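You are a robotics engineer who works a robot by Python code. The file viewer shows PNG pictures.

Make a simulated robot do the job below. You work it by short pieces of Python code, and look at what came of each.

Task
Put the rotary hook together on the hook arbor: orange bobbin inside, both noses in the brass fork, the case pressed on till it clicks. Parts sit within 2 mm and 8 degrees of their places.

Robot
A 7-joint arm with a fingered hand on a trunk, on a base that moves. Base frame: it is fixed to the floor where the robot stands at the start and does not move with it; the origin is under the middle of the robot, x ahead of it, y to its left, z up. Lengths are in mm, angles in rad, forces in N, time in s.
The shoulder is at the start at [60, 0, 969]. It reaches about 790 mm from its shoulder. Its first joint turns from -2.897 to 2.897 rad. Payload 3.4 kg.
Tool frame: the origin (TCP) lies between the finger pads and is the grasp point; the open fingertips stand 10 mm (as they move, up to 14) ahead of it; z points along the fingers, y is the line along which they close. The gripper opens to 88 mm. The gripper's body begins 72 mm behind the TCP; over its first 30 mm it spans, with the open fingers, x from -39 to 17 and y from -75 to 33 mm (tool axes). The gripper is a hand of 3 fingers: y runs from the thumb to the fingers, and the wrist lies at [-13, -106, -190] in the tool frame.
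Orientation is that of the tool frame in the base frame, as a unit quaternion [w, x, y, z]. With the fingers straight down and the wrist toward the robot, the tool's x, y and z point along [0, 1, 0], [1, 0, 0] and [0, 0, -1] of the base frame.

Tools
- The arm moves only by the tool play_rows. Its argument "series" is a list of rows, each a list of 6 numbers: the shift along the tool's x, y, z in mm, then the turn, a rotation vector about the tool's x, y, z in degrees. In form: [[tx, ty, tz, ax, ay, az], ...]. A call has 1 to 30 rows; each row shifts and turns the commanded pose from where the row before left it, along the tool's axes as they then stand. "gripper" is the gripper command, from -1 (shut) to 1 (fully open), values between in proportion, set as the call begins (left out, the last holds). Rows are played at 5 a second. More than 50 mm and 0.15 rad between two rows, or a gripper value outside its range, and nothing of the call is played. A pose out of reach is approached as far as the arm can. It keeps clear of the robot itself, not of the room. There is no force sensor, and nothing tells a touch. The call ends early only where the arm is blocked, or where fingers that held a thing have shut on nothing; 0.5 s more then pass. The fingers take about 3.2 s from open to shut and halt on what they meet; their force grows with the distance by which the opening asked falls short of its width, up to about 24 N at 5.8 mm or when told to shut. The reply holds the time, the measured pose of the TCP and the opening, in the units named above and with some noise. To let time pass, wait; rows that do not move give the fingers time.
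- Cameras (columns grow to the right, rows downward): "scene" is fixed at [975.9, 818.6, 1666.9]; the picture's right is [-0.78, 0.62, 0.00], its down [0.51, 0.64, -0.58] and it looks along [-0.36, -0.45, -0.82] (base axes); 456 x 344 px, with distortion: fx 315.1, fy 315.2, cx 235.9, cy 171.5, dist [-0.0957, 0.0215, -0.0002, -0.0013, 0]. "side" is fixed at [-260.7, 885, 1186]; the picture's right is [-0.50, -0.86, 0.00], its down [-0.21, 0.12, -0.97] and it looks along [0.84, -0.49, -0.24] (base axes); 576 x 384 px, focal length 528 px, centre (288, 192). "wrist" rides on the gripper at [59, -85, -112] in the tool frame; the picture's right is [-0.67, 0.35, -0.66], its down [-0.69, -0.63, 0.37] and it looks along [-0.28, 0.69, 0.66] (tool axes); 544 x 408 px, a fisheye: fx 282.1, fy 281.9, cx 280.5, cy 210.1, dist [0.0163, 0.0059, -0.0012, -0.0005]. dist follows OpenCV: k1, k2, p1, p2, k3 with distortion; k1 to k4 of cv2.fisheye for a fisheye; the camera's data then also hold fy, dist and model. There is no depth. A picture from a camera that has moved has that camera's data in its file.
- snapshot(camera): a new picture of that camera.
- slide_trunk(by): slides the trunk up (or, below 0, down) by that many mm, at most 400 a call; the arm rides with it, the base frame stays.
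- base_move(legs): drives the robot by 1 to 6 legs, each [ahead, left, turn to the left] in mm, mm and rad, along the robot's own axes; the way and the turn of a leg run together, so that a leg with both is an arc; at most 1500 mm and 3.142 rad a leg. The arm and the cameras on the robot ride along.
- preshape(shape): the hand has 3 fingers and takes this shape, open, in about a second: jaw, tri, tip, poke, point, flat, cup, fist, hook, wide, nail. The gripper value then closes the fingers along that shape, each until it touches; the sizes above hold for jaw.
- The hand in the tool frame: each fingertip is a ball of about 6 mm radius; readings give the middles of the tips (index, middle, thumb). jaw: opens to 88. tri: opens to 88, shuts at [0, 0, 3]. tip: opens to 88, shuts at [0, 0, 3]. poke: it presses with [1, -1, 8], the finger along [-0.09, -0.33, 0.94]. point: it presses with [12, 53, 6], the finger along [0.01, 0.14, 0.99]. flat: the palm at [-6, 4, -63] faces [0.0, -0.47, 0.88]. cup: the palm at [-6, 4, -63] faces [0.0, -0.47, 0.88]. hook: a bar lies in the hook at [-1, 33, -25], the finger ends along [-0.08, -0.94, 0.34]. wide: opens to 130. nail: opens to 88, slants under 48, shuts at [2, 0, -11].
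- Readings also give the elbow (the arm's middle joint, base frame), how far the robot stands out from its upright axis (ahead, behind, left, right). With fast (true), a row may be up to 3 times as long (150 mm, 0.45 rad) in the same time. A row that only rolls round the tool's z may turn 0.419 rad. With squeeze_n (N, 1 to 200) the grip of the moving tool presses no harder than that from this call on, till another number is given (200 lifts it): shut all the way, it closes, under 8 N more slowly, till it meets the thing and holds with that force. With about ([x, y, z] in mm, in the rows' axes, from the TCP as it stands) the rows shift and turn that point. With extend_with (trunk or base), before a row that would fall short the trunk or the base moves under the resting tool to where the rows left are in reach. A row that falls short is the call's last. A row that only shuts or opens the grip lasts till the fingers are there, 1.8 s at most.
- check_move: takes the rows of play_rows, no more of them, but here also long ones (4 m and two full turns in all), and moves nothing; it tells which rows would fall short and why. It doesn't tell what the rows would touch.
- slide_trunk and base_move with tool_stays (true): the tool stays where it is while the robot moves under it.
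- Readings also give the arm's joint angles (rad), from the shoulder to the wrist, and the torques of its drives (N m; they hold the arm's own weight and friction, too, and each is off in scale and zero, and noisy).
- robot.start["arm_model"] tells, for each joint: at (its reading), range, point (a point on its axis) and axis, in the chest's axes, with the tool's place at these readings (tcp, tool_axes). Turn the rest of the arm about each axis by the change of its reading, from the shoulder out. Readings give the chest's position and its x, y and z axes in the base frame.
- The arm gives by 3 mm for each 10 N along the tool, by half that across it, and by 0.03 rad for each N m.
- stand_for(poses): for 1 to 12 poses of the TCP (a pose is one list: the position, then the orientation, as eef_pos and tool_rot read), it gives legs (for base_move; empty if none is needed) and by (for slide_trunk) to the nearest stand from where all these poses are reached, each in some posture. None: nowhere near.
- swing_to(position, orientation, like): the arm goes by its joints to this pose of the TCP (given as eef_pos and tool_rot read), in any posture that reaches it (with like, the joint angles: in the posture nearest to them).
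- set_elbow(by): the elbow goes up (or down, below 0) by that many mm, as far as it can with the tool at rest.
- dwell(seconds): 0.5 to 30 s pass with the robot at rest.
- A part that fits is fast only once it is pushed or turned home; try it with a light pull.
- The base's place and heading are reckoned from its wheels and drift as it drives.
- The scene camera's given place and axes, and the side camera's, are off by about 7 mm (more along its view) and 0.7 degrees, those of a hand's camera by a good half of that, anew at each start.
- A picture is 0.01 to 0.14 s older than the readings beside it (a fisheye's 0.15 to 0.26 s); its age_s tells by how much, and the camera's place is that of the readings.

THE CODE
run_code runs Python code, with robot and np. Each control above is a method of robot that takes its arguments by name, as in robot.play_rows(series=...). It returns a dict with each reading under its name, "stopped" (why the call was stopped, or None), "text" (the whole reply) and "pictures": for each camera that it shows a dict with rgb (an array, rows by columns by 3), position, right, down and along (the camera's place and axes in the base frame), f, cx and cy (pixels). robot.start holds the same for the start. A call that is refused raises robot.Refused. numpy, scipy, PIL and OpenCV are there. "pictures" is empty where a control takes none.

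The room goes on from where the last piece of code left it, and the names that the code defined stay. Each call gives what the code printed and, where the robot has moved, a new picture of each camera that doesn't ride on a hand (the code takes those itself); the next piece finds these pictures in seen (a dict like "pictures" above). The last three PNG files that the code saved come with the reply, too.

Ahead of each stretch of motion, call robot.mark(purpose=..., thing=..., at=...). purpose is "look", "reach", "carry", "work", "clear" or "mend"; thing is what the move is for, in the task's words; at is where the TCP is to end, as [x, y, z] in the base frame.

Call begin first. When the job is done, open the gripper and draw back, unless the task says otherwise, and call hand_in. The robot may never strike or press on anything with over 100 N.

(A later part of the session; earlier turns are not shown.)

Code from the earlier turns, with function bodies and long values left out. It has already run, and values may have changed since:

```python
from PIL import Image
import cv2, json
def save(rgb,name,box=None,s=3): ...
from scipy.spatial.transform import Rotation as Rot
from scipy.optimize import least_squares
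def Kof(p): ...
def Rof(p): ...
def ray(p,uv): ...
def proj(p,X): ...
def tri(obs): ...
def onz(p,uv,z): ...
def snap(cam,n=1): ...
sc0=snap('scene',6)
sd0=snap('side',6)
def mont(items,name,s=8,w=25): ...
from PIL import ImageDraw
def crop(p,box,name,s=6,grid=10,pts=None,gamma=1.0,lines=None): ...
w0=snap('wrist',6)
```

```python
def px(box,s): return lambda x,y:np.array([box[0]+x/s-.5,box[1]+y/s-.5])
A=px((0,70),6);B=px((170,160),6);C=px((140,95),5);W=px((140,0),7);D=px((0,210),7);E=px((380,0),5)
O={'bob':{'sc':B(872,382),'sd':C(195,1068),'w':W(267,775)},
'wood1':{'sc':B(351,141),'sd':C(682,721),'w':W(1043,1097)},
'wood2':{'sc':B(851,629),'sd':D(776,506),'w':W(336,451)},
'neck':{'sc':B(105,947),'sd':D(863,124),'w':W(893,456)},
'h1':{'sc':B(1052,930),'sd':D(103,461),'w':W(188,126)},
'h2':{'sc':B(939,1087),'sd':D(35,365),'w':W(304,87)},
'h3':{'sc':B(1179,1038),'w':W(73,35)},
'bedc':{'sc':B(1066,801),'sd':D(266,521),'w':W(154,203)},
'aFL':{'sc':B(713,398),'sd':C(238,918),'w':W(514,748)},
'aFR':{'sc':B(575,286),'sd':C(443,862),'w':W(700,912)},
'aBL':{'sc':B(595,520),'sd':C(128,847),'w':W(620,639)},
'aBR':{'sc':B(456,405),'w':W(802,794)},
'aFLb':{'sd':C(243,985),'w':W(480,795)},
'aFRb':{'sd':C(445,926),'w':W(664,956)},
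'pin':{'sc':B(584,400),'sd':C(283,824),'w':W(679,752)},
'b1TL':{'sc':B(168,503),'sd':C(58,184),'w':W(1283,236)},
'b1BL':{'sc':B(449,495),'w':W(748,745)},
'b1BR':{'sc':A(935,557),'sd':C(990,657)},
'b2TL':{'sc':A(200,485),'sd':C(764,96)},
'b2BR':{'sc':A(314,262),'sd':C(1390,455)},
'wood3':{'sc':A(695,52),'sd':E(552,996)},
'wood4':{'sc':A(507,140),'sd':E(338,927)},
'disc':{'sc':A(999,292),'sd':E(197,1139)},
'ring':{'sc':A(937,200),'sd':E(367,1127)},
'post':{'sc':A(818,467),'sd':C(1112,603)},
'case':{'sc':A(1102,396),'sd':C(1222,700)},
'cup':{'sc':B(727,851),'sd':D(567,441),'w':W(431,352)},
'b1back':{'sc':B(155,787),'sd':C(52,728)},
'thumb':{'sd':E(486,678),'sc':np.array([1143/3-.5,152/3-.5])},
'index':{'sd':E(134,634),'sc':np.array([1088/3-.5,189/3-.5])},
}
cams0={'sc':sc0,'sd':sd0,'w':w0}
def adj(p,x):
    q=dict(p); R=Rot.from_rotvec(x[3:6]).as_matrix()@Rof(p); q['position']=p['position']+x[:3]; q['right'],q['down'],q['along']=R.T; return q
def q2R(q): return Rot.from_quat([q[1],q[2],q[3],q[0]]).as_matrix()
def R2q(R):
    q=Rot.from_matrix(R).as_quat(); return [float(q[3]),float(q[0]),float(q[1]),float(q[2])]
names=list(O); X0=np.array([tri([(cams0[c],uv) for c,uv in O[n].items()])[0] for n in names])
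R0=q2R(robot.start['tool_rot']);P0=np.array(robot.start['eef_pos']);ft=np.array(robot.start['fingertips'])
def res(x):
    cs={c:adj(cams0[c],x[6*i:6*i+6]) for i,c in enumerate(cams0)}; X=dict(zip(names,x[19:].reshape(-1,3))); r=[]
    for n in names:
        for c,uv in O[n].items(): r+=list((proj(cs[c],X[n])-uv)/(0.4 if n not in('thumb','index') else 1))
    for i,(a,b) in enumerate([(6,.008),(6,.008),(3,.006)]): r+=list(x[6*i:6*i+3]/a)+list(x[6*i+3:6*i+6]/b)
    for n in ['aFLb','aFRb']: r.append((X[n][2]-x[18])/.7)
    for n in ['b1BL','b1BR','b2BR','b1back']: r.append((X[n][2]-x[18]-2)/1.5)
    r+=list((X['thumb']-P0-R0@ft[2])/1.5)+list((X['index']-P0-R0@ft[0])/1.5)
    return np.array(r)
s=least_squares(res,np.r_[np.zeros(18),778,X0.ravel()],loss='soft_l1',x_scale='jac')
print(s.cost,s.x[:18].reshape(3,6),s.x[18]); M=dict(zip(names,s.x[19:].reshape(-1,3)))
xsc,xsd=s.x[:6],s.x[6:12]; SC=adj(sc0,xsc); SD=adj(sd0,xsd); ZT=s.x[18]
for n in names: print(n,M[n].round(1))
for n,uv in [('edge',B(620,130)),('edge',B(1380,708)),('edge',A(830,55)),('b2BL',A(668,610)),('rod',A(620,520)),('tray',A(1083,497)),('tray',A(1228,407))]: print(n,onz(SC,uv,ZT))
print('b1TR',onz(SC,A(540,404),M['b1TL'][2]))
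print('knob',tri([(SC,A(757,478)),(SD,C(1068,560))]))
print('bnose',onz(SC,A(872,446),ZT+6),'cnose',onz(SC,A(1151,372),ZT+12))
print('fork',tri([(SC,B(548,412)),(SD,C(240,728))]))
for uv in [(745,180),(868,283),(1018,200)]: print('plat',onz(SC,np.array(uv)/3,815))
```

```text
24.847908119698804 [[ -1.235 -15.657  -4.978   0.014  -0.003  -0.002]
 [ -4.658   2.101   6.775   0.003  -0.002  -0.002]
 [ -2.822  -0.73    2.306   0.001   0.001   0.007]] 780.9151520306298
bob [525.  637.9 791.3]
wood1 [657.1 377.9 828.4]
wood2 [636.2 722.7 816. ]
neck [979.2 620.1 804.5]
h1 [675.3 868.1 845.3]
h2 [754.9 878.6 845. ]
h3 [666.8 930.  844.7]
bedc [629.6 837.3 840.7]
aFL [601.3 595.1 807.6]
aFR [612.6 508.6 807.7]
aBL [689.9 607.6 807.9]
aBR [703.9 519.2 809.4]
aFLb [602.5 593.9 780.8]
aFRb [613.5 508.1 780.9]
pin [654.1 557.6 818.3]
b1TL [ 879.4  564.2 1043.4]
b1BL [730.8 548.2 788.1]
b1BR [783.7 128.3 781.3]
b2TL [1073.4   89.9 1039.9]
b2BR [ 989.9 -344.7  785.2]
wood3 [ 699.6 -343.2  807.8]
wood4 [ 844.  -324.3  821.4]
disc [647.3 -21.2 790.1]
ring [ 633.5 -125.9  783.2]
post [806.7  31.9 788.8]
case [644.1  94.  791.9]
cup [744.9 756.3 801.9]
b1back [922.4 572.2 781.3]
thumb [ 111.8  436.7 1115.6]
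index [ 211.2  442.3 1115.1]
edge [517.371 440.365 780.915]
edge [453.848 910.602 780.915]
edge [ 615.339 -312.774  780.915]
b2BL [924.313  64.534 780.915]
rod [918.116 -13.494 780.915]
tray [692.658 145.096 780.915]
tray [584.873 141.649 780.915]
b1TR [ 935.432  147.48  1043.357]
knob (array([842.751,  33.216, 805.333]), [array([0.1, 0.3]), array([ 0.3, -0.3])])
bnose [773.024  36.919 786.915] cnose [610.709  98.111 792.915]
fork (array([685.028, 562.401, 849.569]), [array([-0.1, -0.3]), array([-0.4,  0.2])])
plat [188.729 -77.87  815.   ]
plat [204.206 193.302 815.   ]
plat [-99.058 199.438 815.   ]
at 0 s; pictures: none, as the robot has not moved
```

```python
AM=robot.start['arm_model']; Pj=np.array(AM['point']);Aj=np.array(AM['axis']);Aj/=np.linalg.norm(Aj,axis=1)[:,None];Q0=np.array(AM['at']);RG=np.array(AM['range'])
def fk(q):
    R=np.eye(3);t=np.zeros(3);pts=[]
    for i in range(7):
        pts.append(R@Pj[i]+t)
        Ri=Rot.from_rotvec(Aj[i]*(q[i]-Q0[i])).as_matrix(); t=R@(Pj[i]-Ri@Pj[i])+t; R=R@Ri
    return R@np.array(AM['tcp'])+t,R@np.array(AM['tool_axes']).T,np.array(pts)
def Ry(psi):
    a=np.radians(psi); return np.array([[-np.sin(a),np.cos(a),0],[np.cos(a),np.sin(a),0],[0,0,-1]]).T
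def ik(P,R,q0,chest):
    def f(q):
        p,r,pts=fk(q); return np.r_[p+chest-P,300*Rot.from_matrix(r@R.T).as_rotvec(),.5*(q-q0),-0.004*(pts[3][2]-300)]
    s=least_squares(f,np.clip(q0,RG[:,0]+1e-3,RG[:,1]-1e-3),bounds=(RG[:,0],RG[:,1])); return s.x,np.linalg.norm(s.fun[:6])
print(np.linalg.norm(Pj[3]-Pj[1]),np.linalg.norm(Pj[5]-Pj[3]))
ch=np.array([305,228,968.]);q=Q0.copy()
for n,P,psi in [('v1',(600,640,980),30),('cup',(745,756,797),65),('arb',(654,557,824),65),('mid',(700,300,900),75),('bask',(806,32,787),82),('m1',(690,100,900),50),('m2',(660,300,900),0),('m3',(654,450,900),-50),('arb',(654,557,832),-82),('bob',(525,638,787),-50),('arb',(654,557,832),-55),('m2',(660,300,900),0),('case',(644,94,787),83),('m2',(660,300,900),0),('arb',(654,557,832),-82)]:
    q,e=ik(np.array(P),Ry(psi),q,ch); print(n,q.round(2),round(e,2),(fk(q)[2][3]+ch).round())
poses=[list(P)+R2q(Ry(psi)) for P,psi in [((745,756,797),65),((806,32,787),82),((654,557,832),-82),((525,638,787),-50),((644,94,787),83)]]
print(robot.stand_for(poses=poses)['text'])
Rw=R0.T@Rof(w0); print(Rw.T, R0.T@(w0['position']-P0), w0['r'])
```

```text
262.6460736428397 312.47875127758687
v1 [-1.55  0.16 -0.42  1.7  -0.42  0.8   0.85] 0.0 [ 381.  298. 1221.]
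cup [-0.8   1.09  0.2   0.83 -0.01  0.6  -0.29] 0.01 [ 532.  409. 1058.]
arb [-0.08  0.33  0.71  2.1   0.23  0.19 -0.65] 0.01 [ 474.  257. 1206.]
mid [ 0.39  0.02  0.29  2.12  0.75  1.03 -1.82] 0.0 [ 406.  221. 1228.]
bask [ 0.64  0.99  0.07  1.03  0.52  1.45 -2.18] 0.01 [ 557.   87. 1081.]
m1 [ 0.69  0.1   0.01  2.02  0.73  1.13 -1.92] 0.0 [ 412.  188. 1224.]
m2 [ 0.68 -0.73  0.8   2.57  0.81  0.58 -0.43] 0.68 [ 260.  343. 1179.]
m3 [ 1.01 -0.97  1.51  1.93  0.36  1.17  1.28] 0.0 [ 281.  425. 1118.]
arb [ 1.56 -1.05  2.13  1.21  0.3   1.63  2.11] 0.01 [ 393.  462. 1082.]
bob [ 1.34 -0.92  2.53  1.34 -0.04  1.38  2.19] 0.0 [ 334.  449. 1104.]
arb [ 1.64 -0.72  2.56  1.49 -0.23  1.29  2.04] 0.0 [ 398.  417. 1146.]
m2 [ 2.12  0.58  2.56  2.57 -0.99  0.68  1.09] 0.66 [ 319.  115. 1201.]
case [ 1.79  1.13  1.37  2.01 -0.54  1.15 -1.61] 0.01 [ 347.  -13. 1074.]
m2 [ 2.14  0.58  2.57  2.57 -0.98  0.67  1.09] 0.66 [ 318.  117. 1202.]
arb [ 1.77 -0.88  2.57  1.21 -0.03  1.6   2.31] 0.01 [ 427.  437. 1112.]
legs: [[525.0, 300.0, 0.0]]
by: -100.0
[[-0.672  0.347 -0.654]
 [-0.683 -0.63   0.369]
 [-0.284  0.695  0.661]] [  59.04   -86.06  -112.962] {'stopped': None, 'text': 'taken', 'taken': ''}
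at 0 s; pictures: scene, side
```

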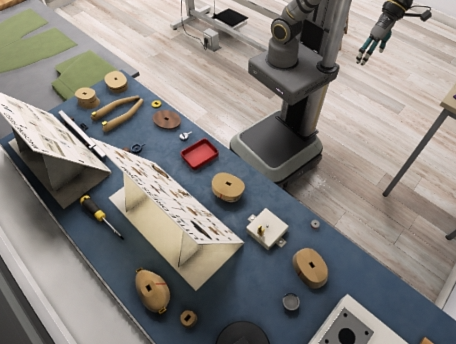

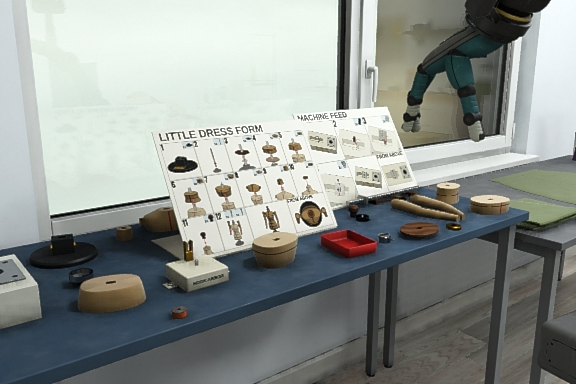

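```python
L=[((745,756,797),60),((745,756,870),60),((806,32,787),82),((806,32,850),82),((654,557,832),-82),((654,557,824),65),((525,638,787),-50),((644,94,787),83)]
for off in [(305,228,0),(330,235,0),(330,235,40)]:
    print(off,[robot.stand_for(poses=[[float(v) for v in np.array(P)-off]+R2q(Ry(psi))])['text'].replace('\n',' ') for P,psi in L])
ps=[robot.snapshot(camera='wrist')['pictures']['wrist'] for i in range(8)]
for p in ps: print(p['position'],p['right'],p['along'],p['age_s'])
for z in (750,780,815):
    print([onz(SC,np.array(uv)/3,z).round() for uv in [(745,180),(868,283),(1018,200)]])
print(proj(SC,[[60,0,815],[60,0,750],[60,0,969]])*3)
print(proj(SD,[[145,150,750],[145,-150,750],[200,150,815]]))
```

```text
(305, 228, 0) ['legs: [[75.0, 75.0, 0.0]] by: 0.0', 'legs: [[75.0, 75.0, 0.0]] by: 0.0', 'legs: [[75.0, -75.0, 0.0]] by: 0.0', 'legs: [[75.0, -75.0, 0.0]] by: 0.0', 'legs: [[0.0, 75.0, 0.0]] by: 0.0', 'legs: [] by: 0.0', 'legs: [[0.0, 75.0, 0.0]] by: 0.0', 'legs: [] by: 0.0']
(330, 235, 0) ['legs: [[75.0, 75.0, 0.0]] by: 0.0', 'legs: [[75.0, 75.0, 0.0]] by: 0.0', 'legs: [[75.0, 0.0, 0.0]] by: 0.0', 'legs: [[75.0, -75.0, 0.0]] by: 0.0', 'legs: [[0.0, 75.0, 0.0]] by: 0.0', 'legs: [] by: 0.0', 'legs: [[0.0, 75.0, 0.0]] by: 0.0', 'legs: [] by: 0.0']
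(330, 235, 40) ['legs: [[75.0, 75.0, 0.0]] by: 0.0', 'legs: [[75.0, 75.0, 0.0]] by: 0.0', 'legs: [[75.0, 0.0, 0.0]] by: 0.0', 'legs: [[75.0, 0.0, 0.0]] by: 0.0', 'legs: [[75.0, 0.0, 0.0]] by: 0.0', 'legs: [] by: 0.0', 'legs: [[0.0, 75.0, 0.0]] by: 0.0', 'legs: [] by: 0.0']
[  75.7  496.  1230.3] [ 0.348 -0.671  0.655] [ 0.694 -0.285 -0.661] 0.229
[  75.7  496.  1230.3] [ 0.348 -0.671  0.655] [ 0.694 -0.285 -0.661] 0.229
[  75.7  496.  1230.3] [ 0.348 -0.671  0.655] [ 0.694 -0.285 -0.661] 0.229
[  75.7  496.  1230.3] [ 0.348 -0.671  0.655] [ 0.694 -0.285 -0.661] 0.229
[  75.7  496.  1230.3] [ 0.348 -0.671  0.655] [ 0.694 -0.285 -0.661] 0.229
[  75.7  496.  1230.3] [ 0.348 -0.671  0.655] [ 0.694 -0.285 -0.661] 0.229
[  75.7  496.  1230.3] [ 0.348 -0.671  0.655] [ 0.694 -0.285 -0.661] 0.229
[  75.7  496.  1230.3] [ 0.348 -0.671  0.655] [ 0.694 -0.285 -0.661] 0.229
[array([ 128., -145.,  750.]), array([145., 147., 750.]), array([-181.,  153.,  750.])]
[array([ 156., -114.,  780.]), array([172., 168., 780.]), array([-143.,  174.,  780.])]
[array([189., -78., 815.]), array([204., 193., 815.]), array([-99., 199., 815.])]
[[845.254 173.112]
 [840.207 209.066]
 [858.587  77.166]]
[[567.715 355.688]
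 [667.357 309.901]
 [540.094 303.146]]
at 0 s; pictures: scene, side
```

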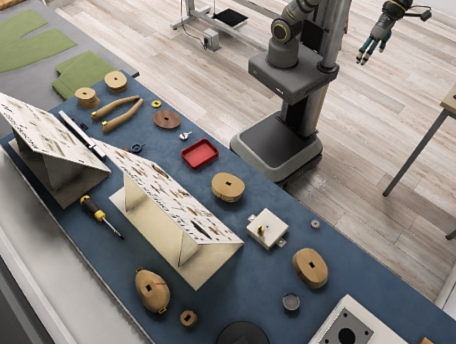

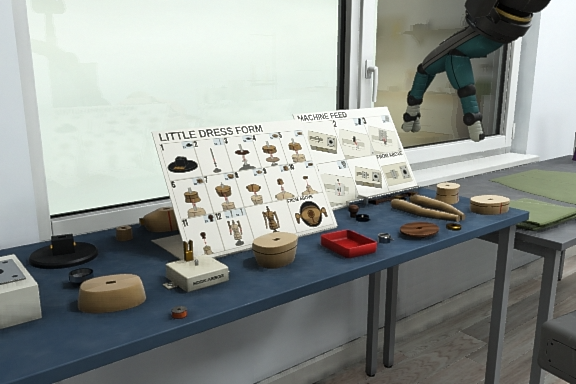

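```python
def rows_between(Pa,Ra,Pb,Rb):
    return [float(v) for v in np.r_[Ra.T@(np.array(Pb,float)-Pa),np.degrees(Rot.from_matrix(Ra.T@Rb).as_rotvec())]]
def chk(seq,Pa,Ra,off=(0,0,0)):
    rows=[]
    for P,psi in seq:
        P=np.array(P,float)-off;R=Ry(psi) if np.isscalar(psi) else psi; rows.append(rows_between(Pa,Ra,P,R));Pa,Ra=P,R
    return robot.check_move(series=rows)['text']
off=np.array((290,228,0))
print(chk([((650,680,950),40),((745,756,860),60),((745,756,797),60),((745,756,870),60),((654,557,870),65),((654,557,824),65)],P0,R0,off))
print(chk([((654,557,870),65),((680,300,900),75),((720,60,880),82),((806,32,850),82),((806,32,787),82),((806,32,850),82),((720,60,900),0),((660,300,900),-70),((654,557,880),-82),((654,557,832),-82)],P0,R0,off))
print(chk([((560,600,900),-40),((525,638,787),-50),((654,557,870),-60)],P0,R0,off))
crop(sd0,(500,290,576,384),'a.png',8)
crop(sc0,(220,20,350,200),'b.png',6)
```

```text
every row is in reach
fingertips at the last pose, as now bent (base frame): [[382.0, 375.0, 823.0], [395.0, 370.0, 822.0], [344.0, 283.0, 823.0]]
every row is in reach
fingertips at the last pose, as now bent (base frame): [[377.0, 281.0, 830.0], [364.0, 278.0, 829.0], [359.0, 378.0, 831.0]]
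every row is in reach
fingertips at the last pose, as now bent (base frame): [[394.0, 289.0, 868.0], [383.0, 281.0, 867.0], [341.0, 372.0, 870.0]]
at 0 s; pictures: scene, side, a.png, b.png
```

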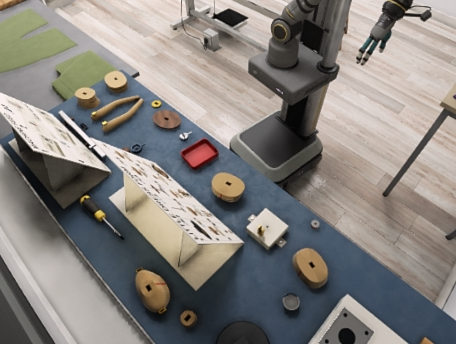

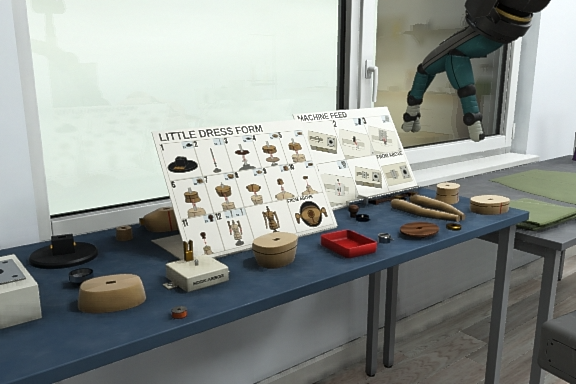

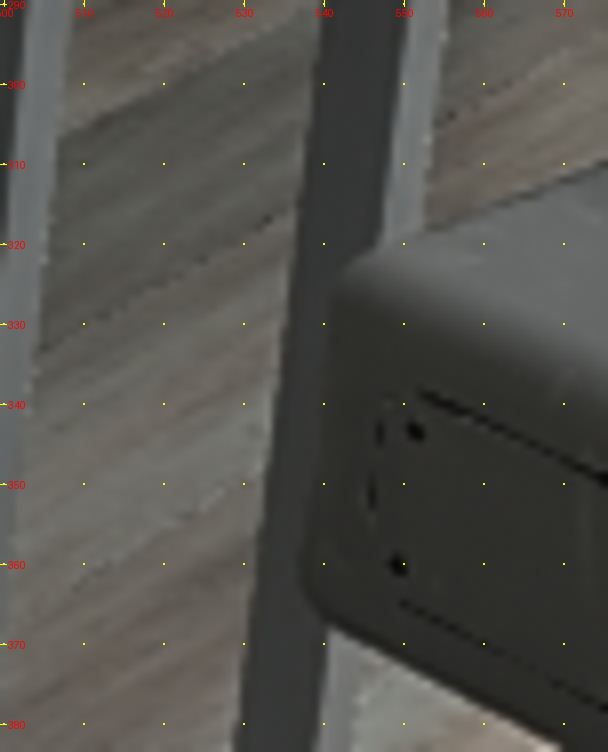

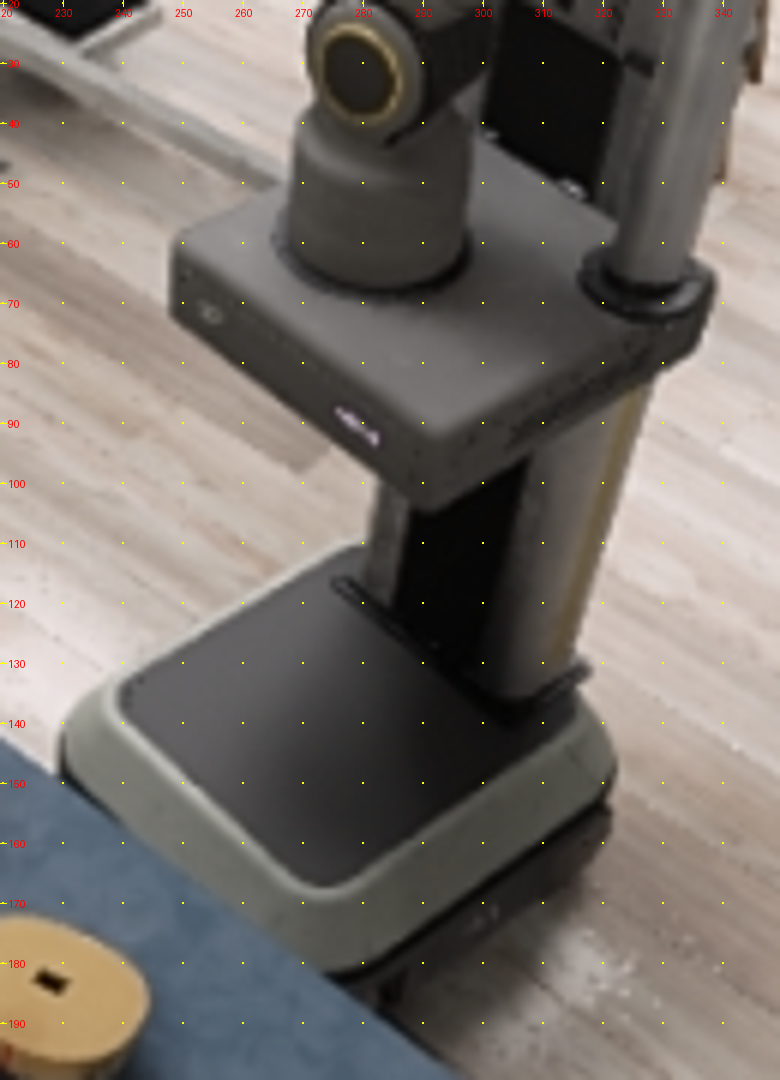

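```python
c,e=tri([(SC,np.array([291,93.])),(SD,np.array([543,325.]))]);print(c,e)
assert c[0]<200
th=.13;V=np.array([[np.sin(th),-(1-np.cos(th))],[1-np.cos(th),np.sin(th)]])/th
a,l=np.linalg.solve(V,[305,228]);print(a,l)
robot.mark(purpose='reach',thing='rotary hook',at=[410,682,1117])
r=robot.base_move(legs=[[float(a),float(l),th]]);print(r['text'])
LOG=[]
def wsnap(r,name):
    p=dict(robot.snapshot(camera='wrist')['pictures']['wrist']);p['r']={k:v for k,v in r.items() if k!='pictures'};p['name']=name;LOG.append(p);return p
w1=wsnap(r,'w1');save(w1['rgb'],'a.png',None,2.5);print(w1['position'])
```

```text
[174.482 176.825 795.258] [array([-0. , -0.2]), array([-0.3,  0.3])]
319.3903372970601 207.85380952042547
t: 2.7
eef_pos: [405.9, 684.8, 1116.6]
tool_rot: [0.001, 0.655, 0.756, 0.0]
opening: 87.7
shape: jaw
fingertips: [[4.9, 48.7, 2.0], [-9.0, 50.5, 3.3], [0.0, -49.8, 1.4]]
joint angles: [-1.798, 0.408, -0.358, 0.923, -0.511, 1.738, 1.36]
joint torques: [0.99, -8.74, -0.34, -4.66, -0.36, -0.17, 0.17]
elbow: [328.7, 364.1, 1194.4]
trunk travel left (down, up): [-442.0, 148.0]
robot x, y, heading: [305.8, 229.5, 0.139]
stands out: [259.0, 260.0, 515.0, 255.0]
chest position: [306.3, 229.6, 969.3]
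chest axes: [[0.99, 0.141, 0.0008], [-0.141, 0.99, -0.0014], [-0.001, 0.0012, 1.0]]
[ 314.3  731.1 1229.9]
at 3 s; pictures: scene, side, a.png
```

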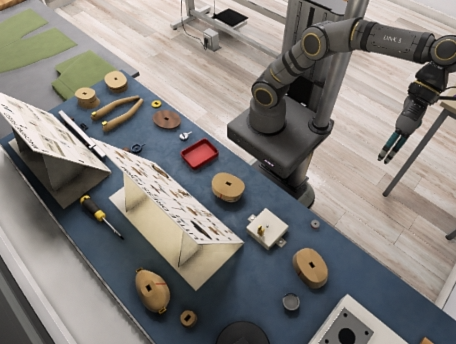

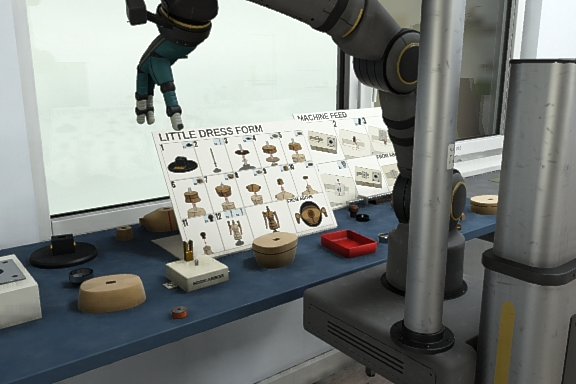

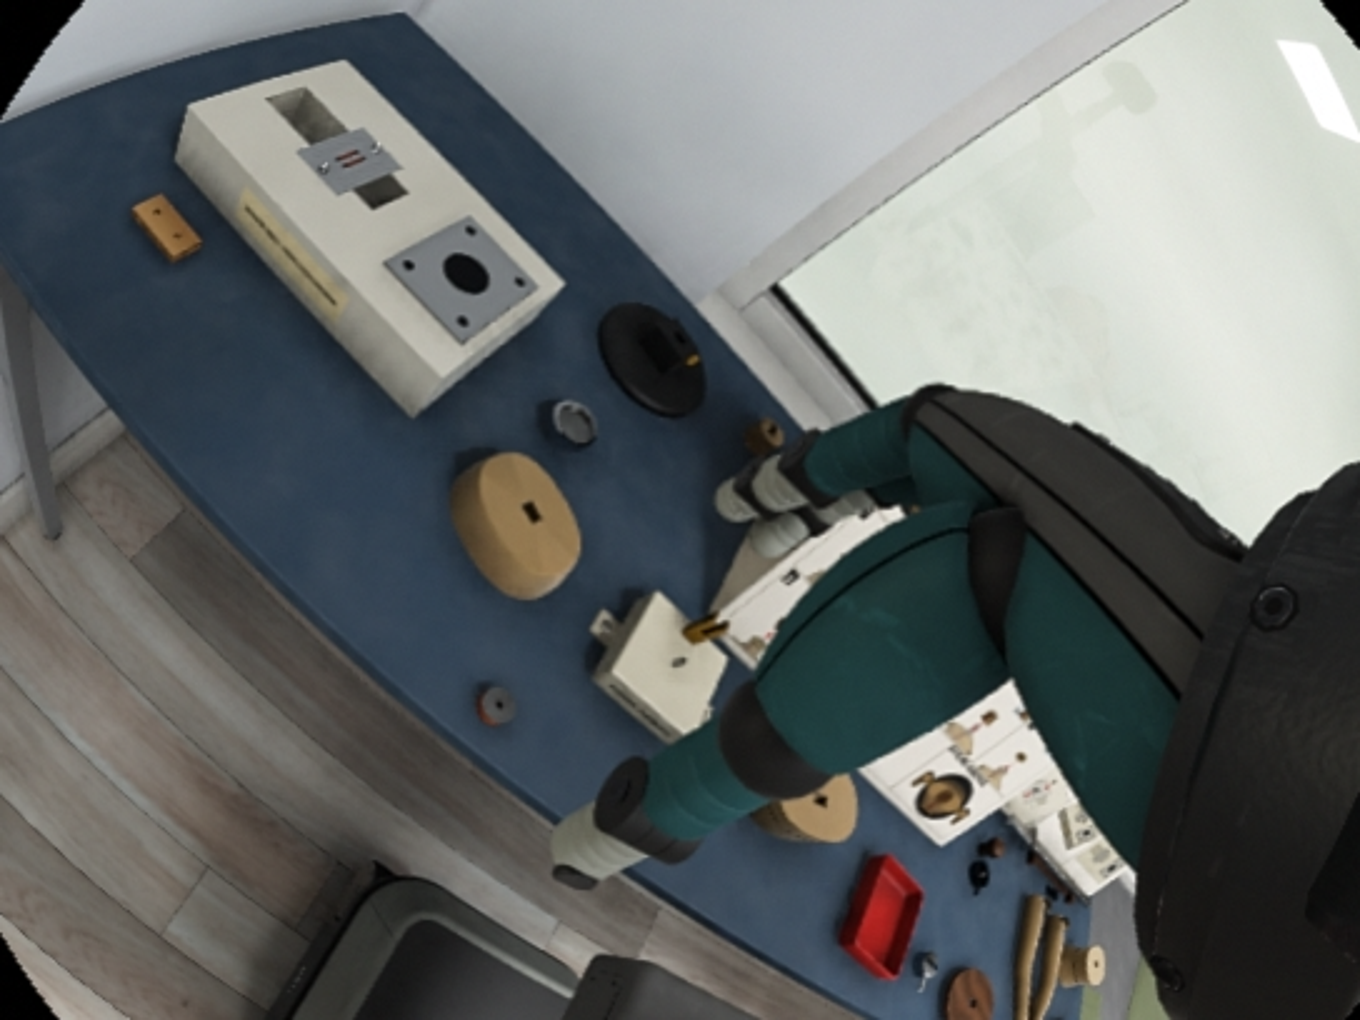

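```python
from scipy.interpolate import PchipInterpolator, CubicSpline
def pose(r): return np.array(r['eef_pos'],float),q2R(r['tool_rot'])
def psi_of(R): return np.degrees(np.arctan2(R[1,1],R[0,1]))
P1,R1=pose(r)
print(R1.T@(w1['position']-P1),(R1.T@Rof(w1)).T,psi_of(R1))
print(repr(w1['right'].tolist()),r['tool_rot'])
TC=np.array([59,-85.5,-112.5]);RC=R1.T@Rof(w1)
def vcam(P,psi):
    R=Ry(psi) if np.isscalar(psi) else psi
    p={k:v for k,v in w1.items() if k!='rgb'};p['position']=np.array(P)+R@TC;p['right'],p['down'],p['along']=(R@RC).T;return p
for P,psi in [((600,640,940),25),((620,620,900),25),((640,620,900),30),((660,640,900),30),((700,700,880),50),((745,756,850),60),((745,756,797),60)]:
    v=vcam(P,psi);print(P,psi,(proj(v,[M['pin'],M['cup'],M['bob']])*2.5).round().tolist(),np.linalg.norm(v['position']-M['pin']))
print(proj(w1,[M[k] for k in ['pin','cup','bob','wood2','h1']])*2.5)
```

```text
[  58.703  -83.923 -113.499] [[-0.67   0.347 -0.656]
 [-0.685 -0.63   0.366]
 [-0.286  0.694  0.66 ]] 8.188604501900787
[0.4381, -0.613, 0.6575] [0.001, 0.655, 0.756, 0.0]
(600, 640, 940) 25 [[667.0, 844.0], [580.0, 397.0], [266.0, 838.0]] 298.80337144579255
(620, 620, 900) 25 [[675.0, 826.0], [578.0, 325.0], [192.0, 808.0]] 250.39996102873081
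(640, 620, 900) 30 [[627.0, 871.0], [573.0, 344.0], [122.0, 802.0]] 237.7972506509812
(660, 640, 900) 30 [[610.0, 955.0], [554.0, 385.0], [87.0, 894.0]] 235.51675519730708
(700, 700, 880) 50 [[479.0, 1232.0], [612.0, 552.0], [-94.0, 948.0]] 215.5357473121625
(745, 756, 850) 60 [[261.0, 1488.0], [566.0, 694.0], [-335.0, 995.0]] 210.83032331205337
(745, 756, 797) 60 [[355.0, 1657.0], [695.0, 647.0], [-454.0, 1024.0]] 178.82305383496148
[[681.839 658.099]
 [574.513 420.806]
 [498.095 702.315]
 [530.    509.739]
 [461.38  318.113]]
at 3 s; pictures: none, as the robot has not moved
```

```python
from scipy.spatial.transform import Slerp
CMD={'P':P1.copy(),'R':R1.copy()}
def toR(o): return Ry(o) if np.isscalar(o) else np.array(o)
def plan(wps,v=38,w=.12,vend=None,acc=12.):
    # smooth path through waypoints (P, psi or R); returns poses for each row
    Ps=[CMD['P']]+[np.array(p,float) for p,_ in wps];Rs=[CMD['R']]+[toR(o) for _,o in wps]
    seg=[max(np.linalg.norm(Ps[i+1]-Ps[i]),Rot.from_matrix(Rs[i].T@Rs[i+1]).magnitude()*v/w,1e-6) for i in range(len(wps))]
    u=np.r_[0,np.cumsum(seg)];uu=np.linspace(0,u[-1],800)
    P=PchipInterpolator(u,np.array(Ps))(uu)
    ps=np.degrees(np.unwrap(np.radians([psi_of(R) for R in Rs])))
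    tl=np.array([Rot.from_matrix(Ry(a).T@R).as_rotvec() for a,R in zip(ps,Rs)])
    pp=PchipInterpolator(u,ps)(uu);tt=PchipInterpolator(u,tl)(uu)
    ds=np.maximum(np.linalg.norm(np.diff(P,axis=0),axis=1),np.hypot(np.radians(np.diff(pp)),np.linalg.norm(np.diff(tt,axis=0),axis=1))*v/w)+1e-9
    S=np.r_[0,np.cumsum(ds)]
    for n in range(1,200):
        k=np.arange(n);st=np.minimum(v,np.minimum(acc*(k+1),(vend or acc)*(n-k)))
        if st.sum()>=S[-1]-1e-4: break
    sk=np.cumsum(st)*S[-1]/st.sum();out=[]
    for s_ in sk:
        f=lambda a:np.interp(s_,S,a)
        out.append((np.array([f(P[:,i]) for i in range(3)]),Ry(f(pp))@Rot.from_rotvec([f(tt[:,i]) for i in range(3)]).as_matrix()))
    return out
def torows(path):
    Pa,Ra=CMD['P'],CMD['R'];rows=[]
    for P,R in path: rows.append(rows_between(Pa,Ra,P,R));Pa,Ra=P,R
    return rows
def brief(r):
    P,R=pose(r)
    print('t',r['t'],'stopped',r['stopped'],'P',P,'err',(P-CMD['P']).round(1),'rot err deg',np.degrees(Rot.from_matrix(R@CMD['R'].T).as_rotvec()).round(2),'psi',round(psi_of(R),1))
    print('  open',r['opening'],r['fingertips'],'q',r['joint angles'],'tau',r['joint torques'],'elbow',r['elbow'],'chest',r['chest position'])
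def play(path,**kw):
    global last
    rows=torows(path);assert len(rows)<=30,len(rows)
    r=robot.play_rows(series=rows,**kw);CMD['P'],CMD['R']=path[-1][0].copy(),path[-1][1].copy();last=r;brief(r)
    if r['stopped']: print(r['text'])
    return r
def go(wps,v=38,w=.12,vend=None,acc=12.,**kw): return play(plan(wps,v,w,vend,acc),**kw)
def g(mm): return float(2*mm/88-1)
def wsnap(r,name):
    p=dict(robot.snapshot(camera='wrist')['pictures']['wrist']);p['r']={k:v for k,v in r.items() if k!='pictures'};p['name']=name;p['cmd']=(CMD['P'].copy(),CMD['R'].copy());LOG.append(p)
    print(name,'cam in cmd tool',CMD['R'].T@(p['position']-CMD['P']),np.degrees(Rot.from_matrix(Rof(p)@(CMD['R']@RC).T).as_rotvec()));return p
path=plan([((660,640,900),30)]);print(robot.check_move(series=torows(path))['text'])
robot.mark(purpose='reach',thing='rotary hook',at=[660,640,900])
r=play(path,gripper=g(64))
w2=wsnap(r,'w2');save(w2['rgb'],'a.png',None,2.5)
u=proj(w2,M['cup']).astype(int);crop(w2,(u[0]-40,u[1]-40,u[0]+40,u[1]+40),'b.png',12,gamma=.7)
u=proj(w2,M['pin']).astype(int);crop(w2,(u[0]-60,u[1]-70,u[0]+80,408),'c.png',10,gamma=.9)
```

```text
every row is in reach
fingertips at the last pose, as now bent (base frame): [[701.0, 667.0, 899.0], [709.0, 655.0, 898.0], [617.0, 613.0, 900.0]]
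t 6.2 stopped None P [660.6 639.6 903.3] err [ 0.6 -0.4  3.3] rot err deg [-0.16 -0.04 -0.16] psi 29.8
  open 65.5 [[5.1, 38.2, 3.7], [-8.6, 38.2, 3.8], [-0.5, -39.7, 2.8]] q [-1.241, 0.311, -0.424, 1.772, -0.325, 0.531, 0.724] tau [1.35, -8.03, 0.03, -5.02, -0.01, -0.37, 0.12] elbow [401.8, 340.0, 1206.6] chest [306.6, 229.3, 969.3]
w2 cam in cmd tool [  57.002  -85.331 -116.7  ] [-0.196  0.099  0.025]
at 6 s; pictures: scene, side, a.png, b.png, c.png
```

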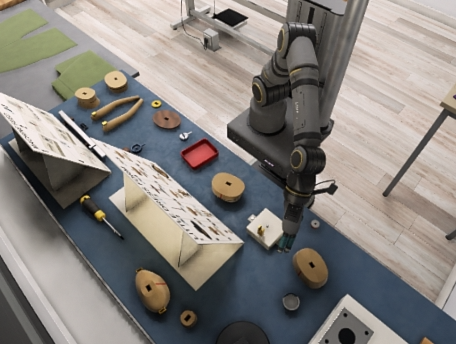

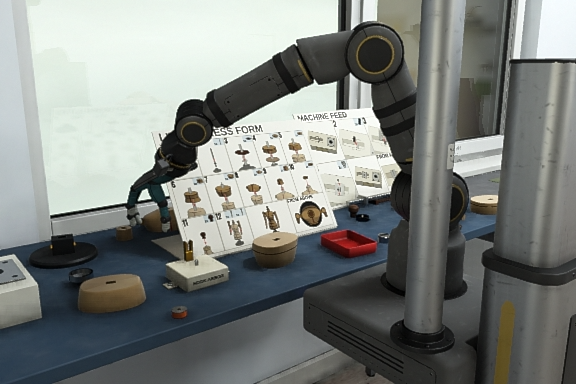

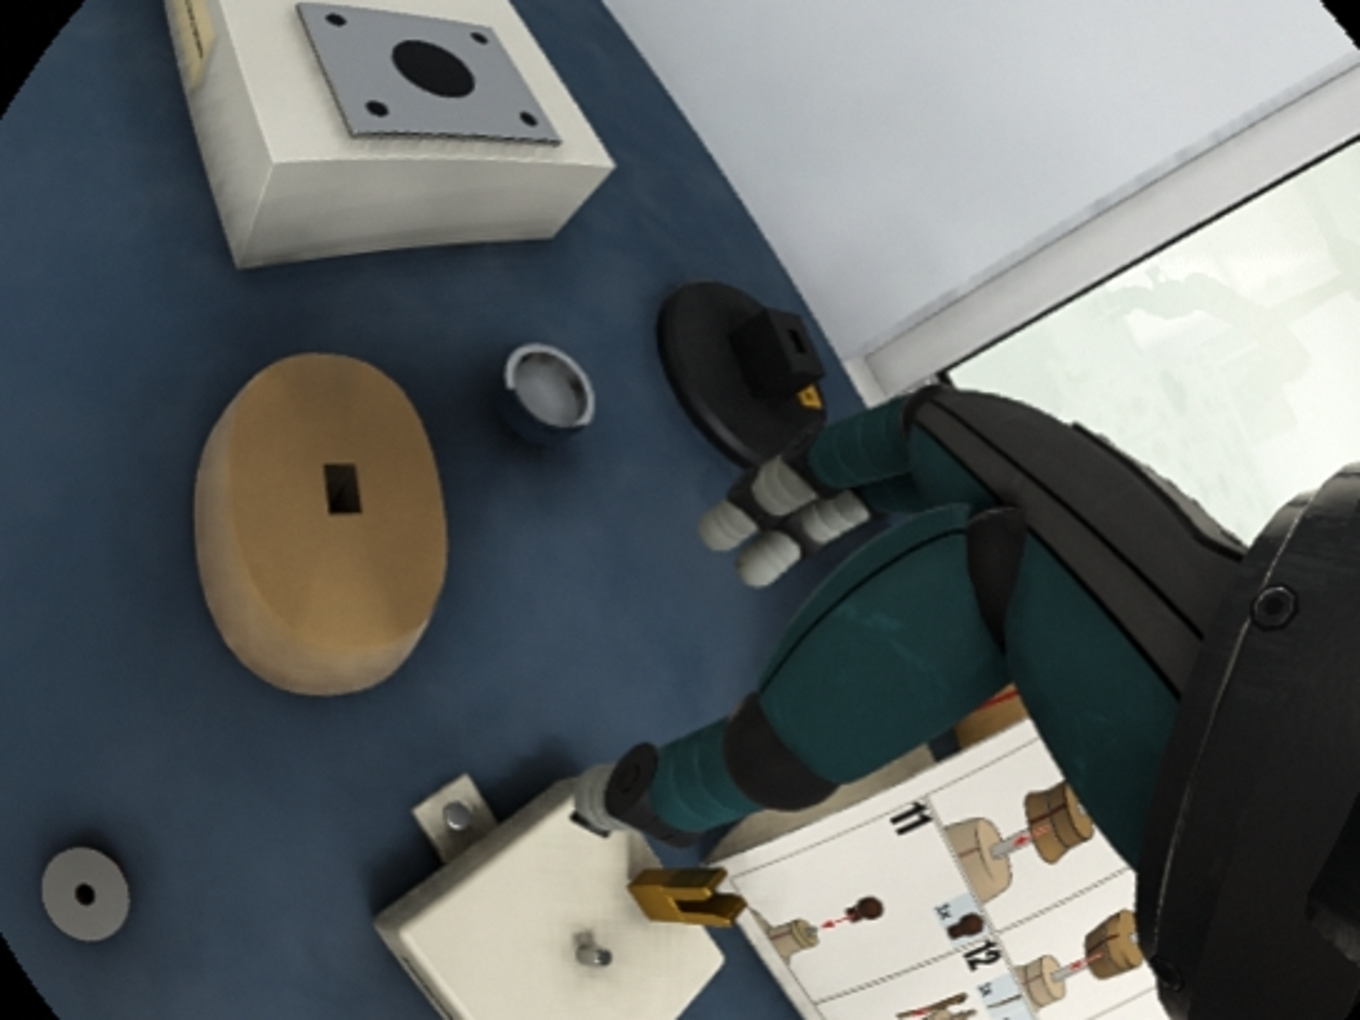

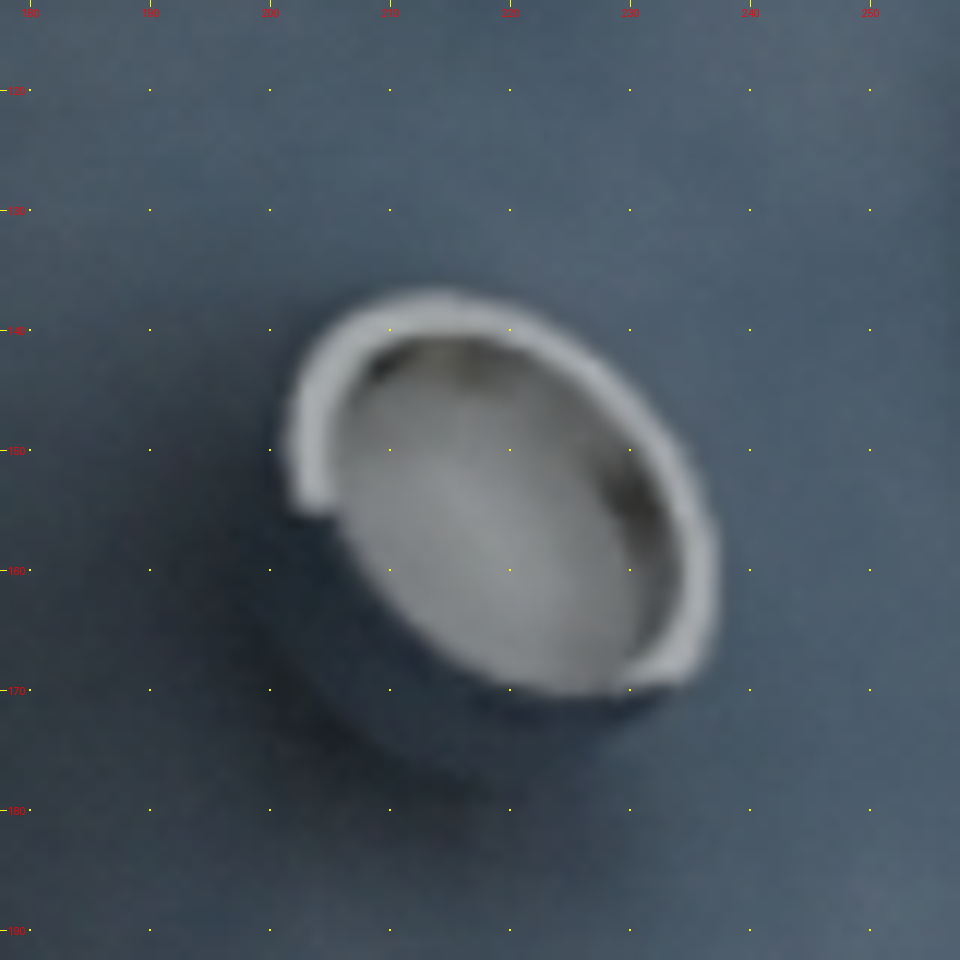

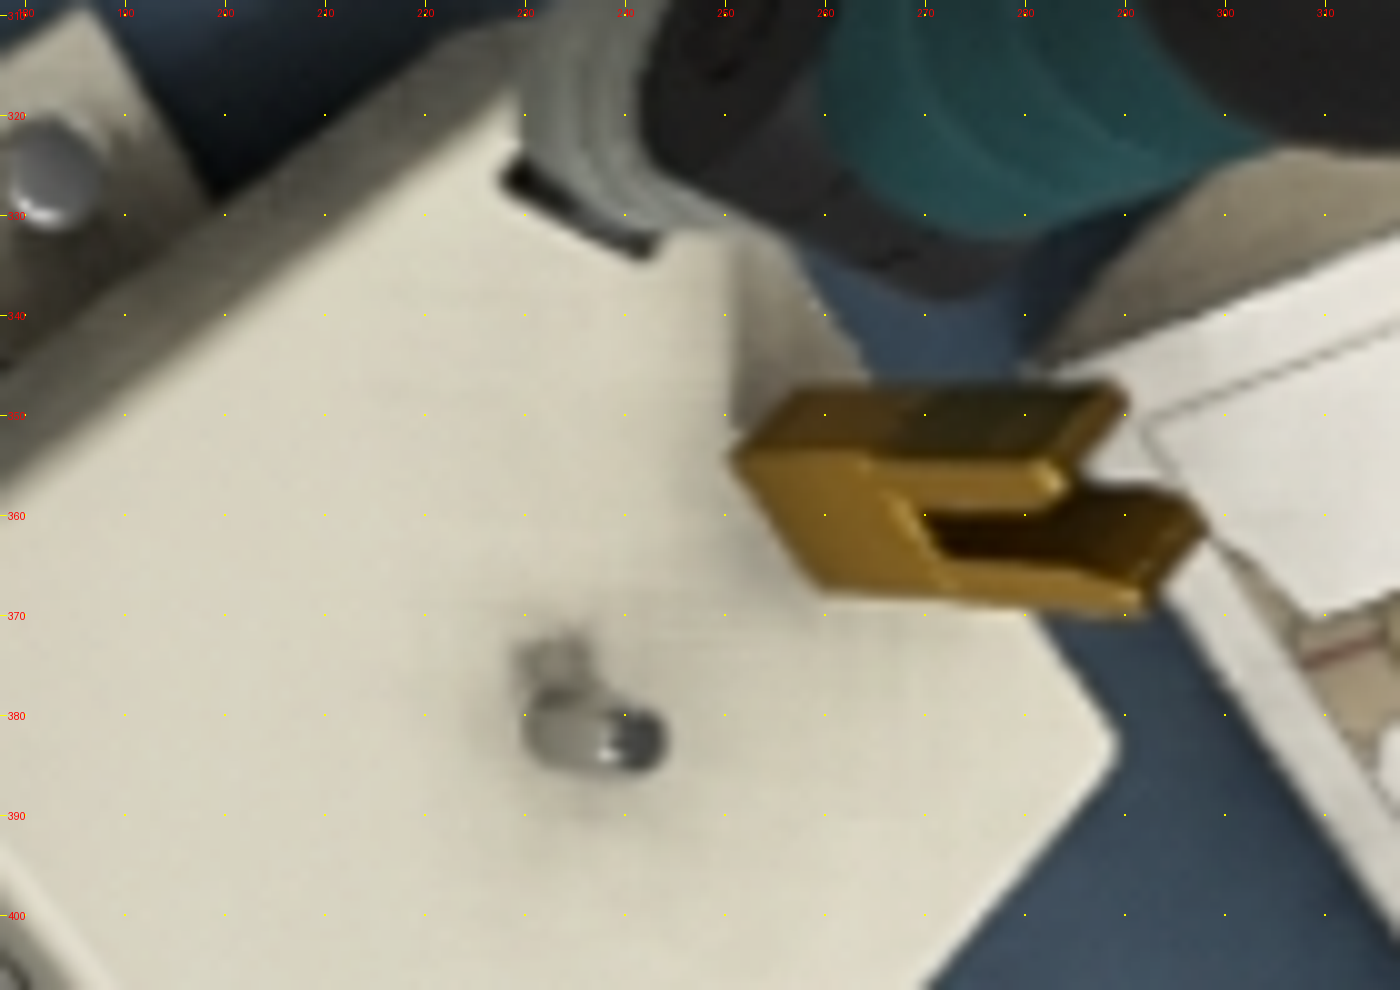

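```python
w2b=wsnap(last,'w2b');print(w2b['position'],w2['position'],w2b['age_s'])
r=robot.dwell(seconds=.5);brief(r)
w2c=wsnap(r,'w2c');print(w2c['position'])
gr=lambda p:cv2.cvtColor(p['rgb'],cv2.COLOR_RGB2GRAY)
pts=np.float32([[137,195],[150,43],[34,357],[240,382],[345,363]]).reshape(-1,1,2)
for a,b in [(w2,w2b),(w2b,w2c)]:
    print((cv2.calcOpticalFlowPyrLK(gr(a),gr(b),pts,None)[0]-pts).reshape(-1,2).round(2).tolist())
```

```text
w2b cam in cmd tool [  57.002  -85.331 -116.7  ] [-0.196  0.099  0.025]
[ 557.6  646.7 1016.7] [ 557.6  646.7 1016.7] 0.221
t 6.7 stopped None P [660.7 639.6 903.3] err [ 0.7 -0.4  3.3] rot err deg [-0.16 -0.04 -0.16] psi 29.8
  open 65.5 [[5.1, 38.2, 3.7], [-8.6, 38.2, 3.8], [-0.5, -39.7, 2.8]] q [-1.239, 0.311, -0.424, 1.772, -0.323, 0.531, 0.724] tau [0.74, -8.64, 0.15, -5.09, -0.12, -0.39, 0.16] elbow [401.8, 340.0, 1206.6] chest [306.6, 229.3, 969.3]
w2c cam in cmd tool [  56.902  -85.158 -116.7  ] [-0.203  0.1    0.01 ]
[ 557.8  646.7 1016.7]
[[-0.009999999776482582, 0.009999999776482582], [0.0, -0.05999999865889549], [-0.0, 0.029999999329447746], [0.09000000357627869, 0.07000000029802322], [-0.0, -0.0]]
[[-1.4199999570846558, 0.14000000059604645], [-1.149999976158142, 0.05000000074505806], [-1.350000023841858, 0.03999999910593033], [-1.4700000286102295, 0.3400000035762787], [-0.7599999904632568, 0.4000000059604645]]
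at 7 s; pictures: scene, side
```

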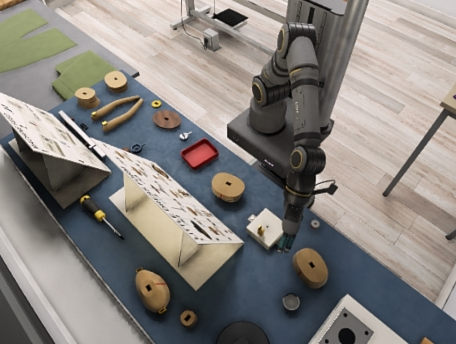

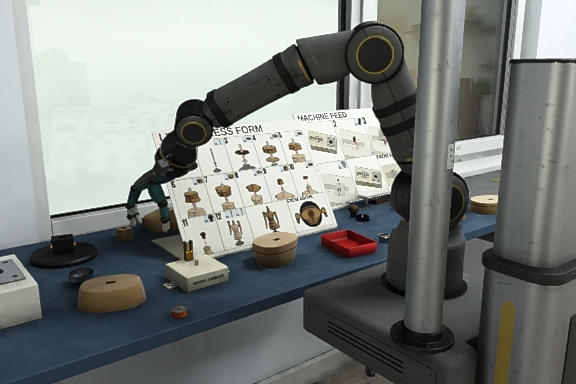

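```python
LOG[:]=[p for p in LOG if p['name'] not in('w2','w2b')];w2=w2c
def go(wps,v=38,w=.12,vend=None,acc=12.,hold=2,**kw):
    p=plan(wps,v,w,vend,acc);return play(p+[p[-1]]*hold,**kw)
c=tri([(w2,np.array([217.8,154.0])),(w1,np.array([573/2.5-.5,422/2.5-.5])),(SC,O['cup']['sc'])]);print(c)
robot.mark(purpose='reach',thing='rotary hook',at=[743,756,840])
r=go([((725,732,875),54),((743,756,840),60)])
w3=wsnap(r,'w3');save(w3['rgb'],'a.png',None,2.5)
u=proj(w3,M['cup']).astype(int);crop(w3,(u[0]-50,u[1]-50,u[0]+50,u[1]+50),'b.png',10,gamma=.6)
```

```text
(array([744.766, 757.061, 800.211]), [array([-0.5, -0. ]), array([0.4, 0.1]), array([0.1, 0.2])])
t 8.8 stopped None P [745.  754.  842.8] err [ 2.  -2.   2.8] rot err deg [-0.09 -0.33  0.09] psi 60.1
  open 65.5 [[5.1, 38.2, 3.7], [-8.6, 38.2, 3.8], [-0.5, -39.7, 2.8]] q [-0.707, 0.935, 0.087, 0.949, 0.051, 0.62, -0.201] tau [0.94, -13.34, 1.12, -5.48, 0.09, -0.42, 0.14] elbow [516.8, 409.3, 1096.1] chest [306.6, 229.0, 968.8]
w3 cam in cmd tool [  56.231  -88.006 -116.3  ] [-0.131 -0.119 -0.016]
at 9 s; pictures: scene, side, a.png, b.png
```

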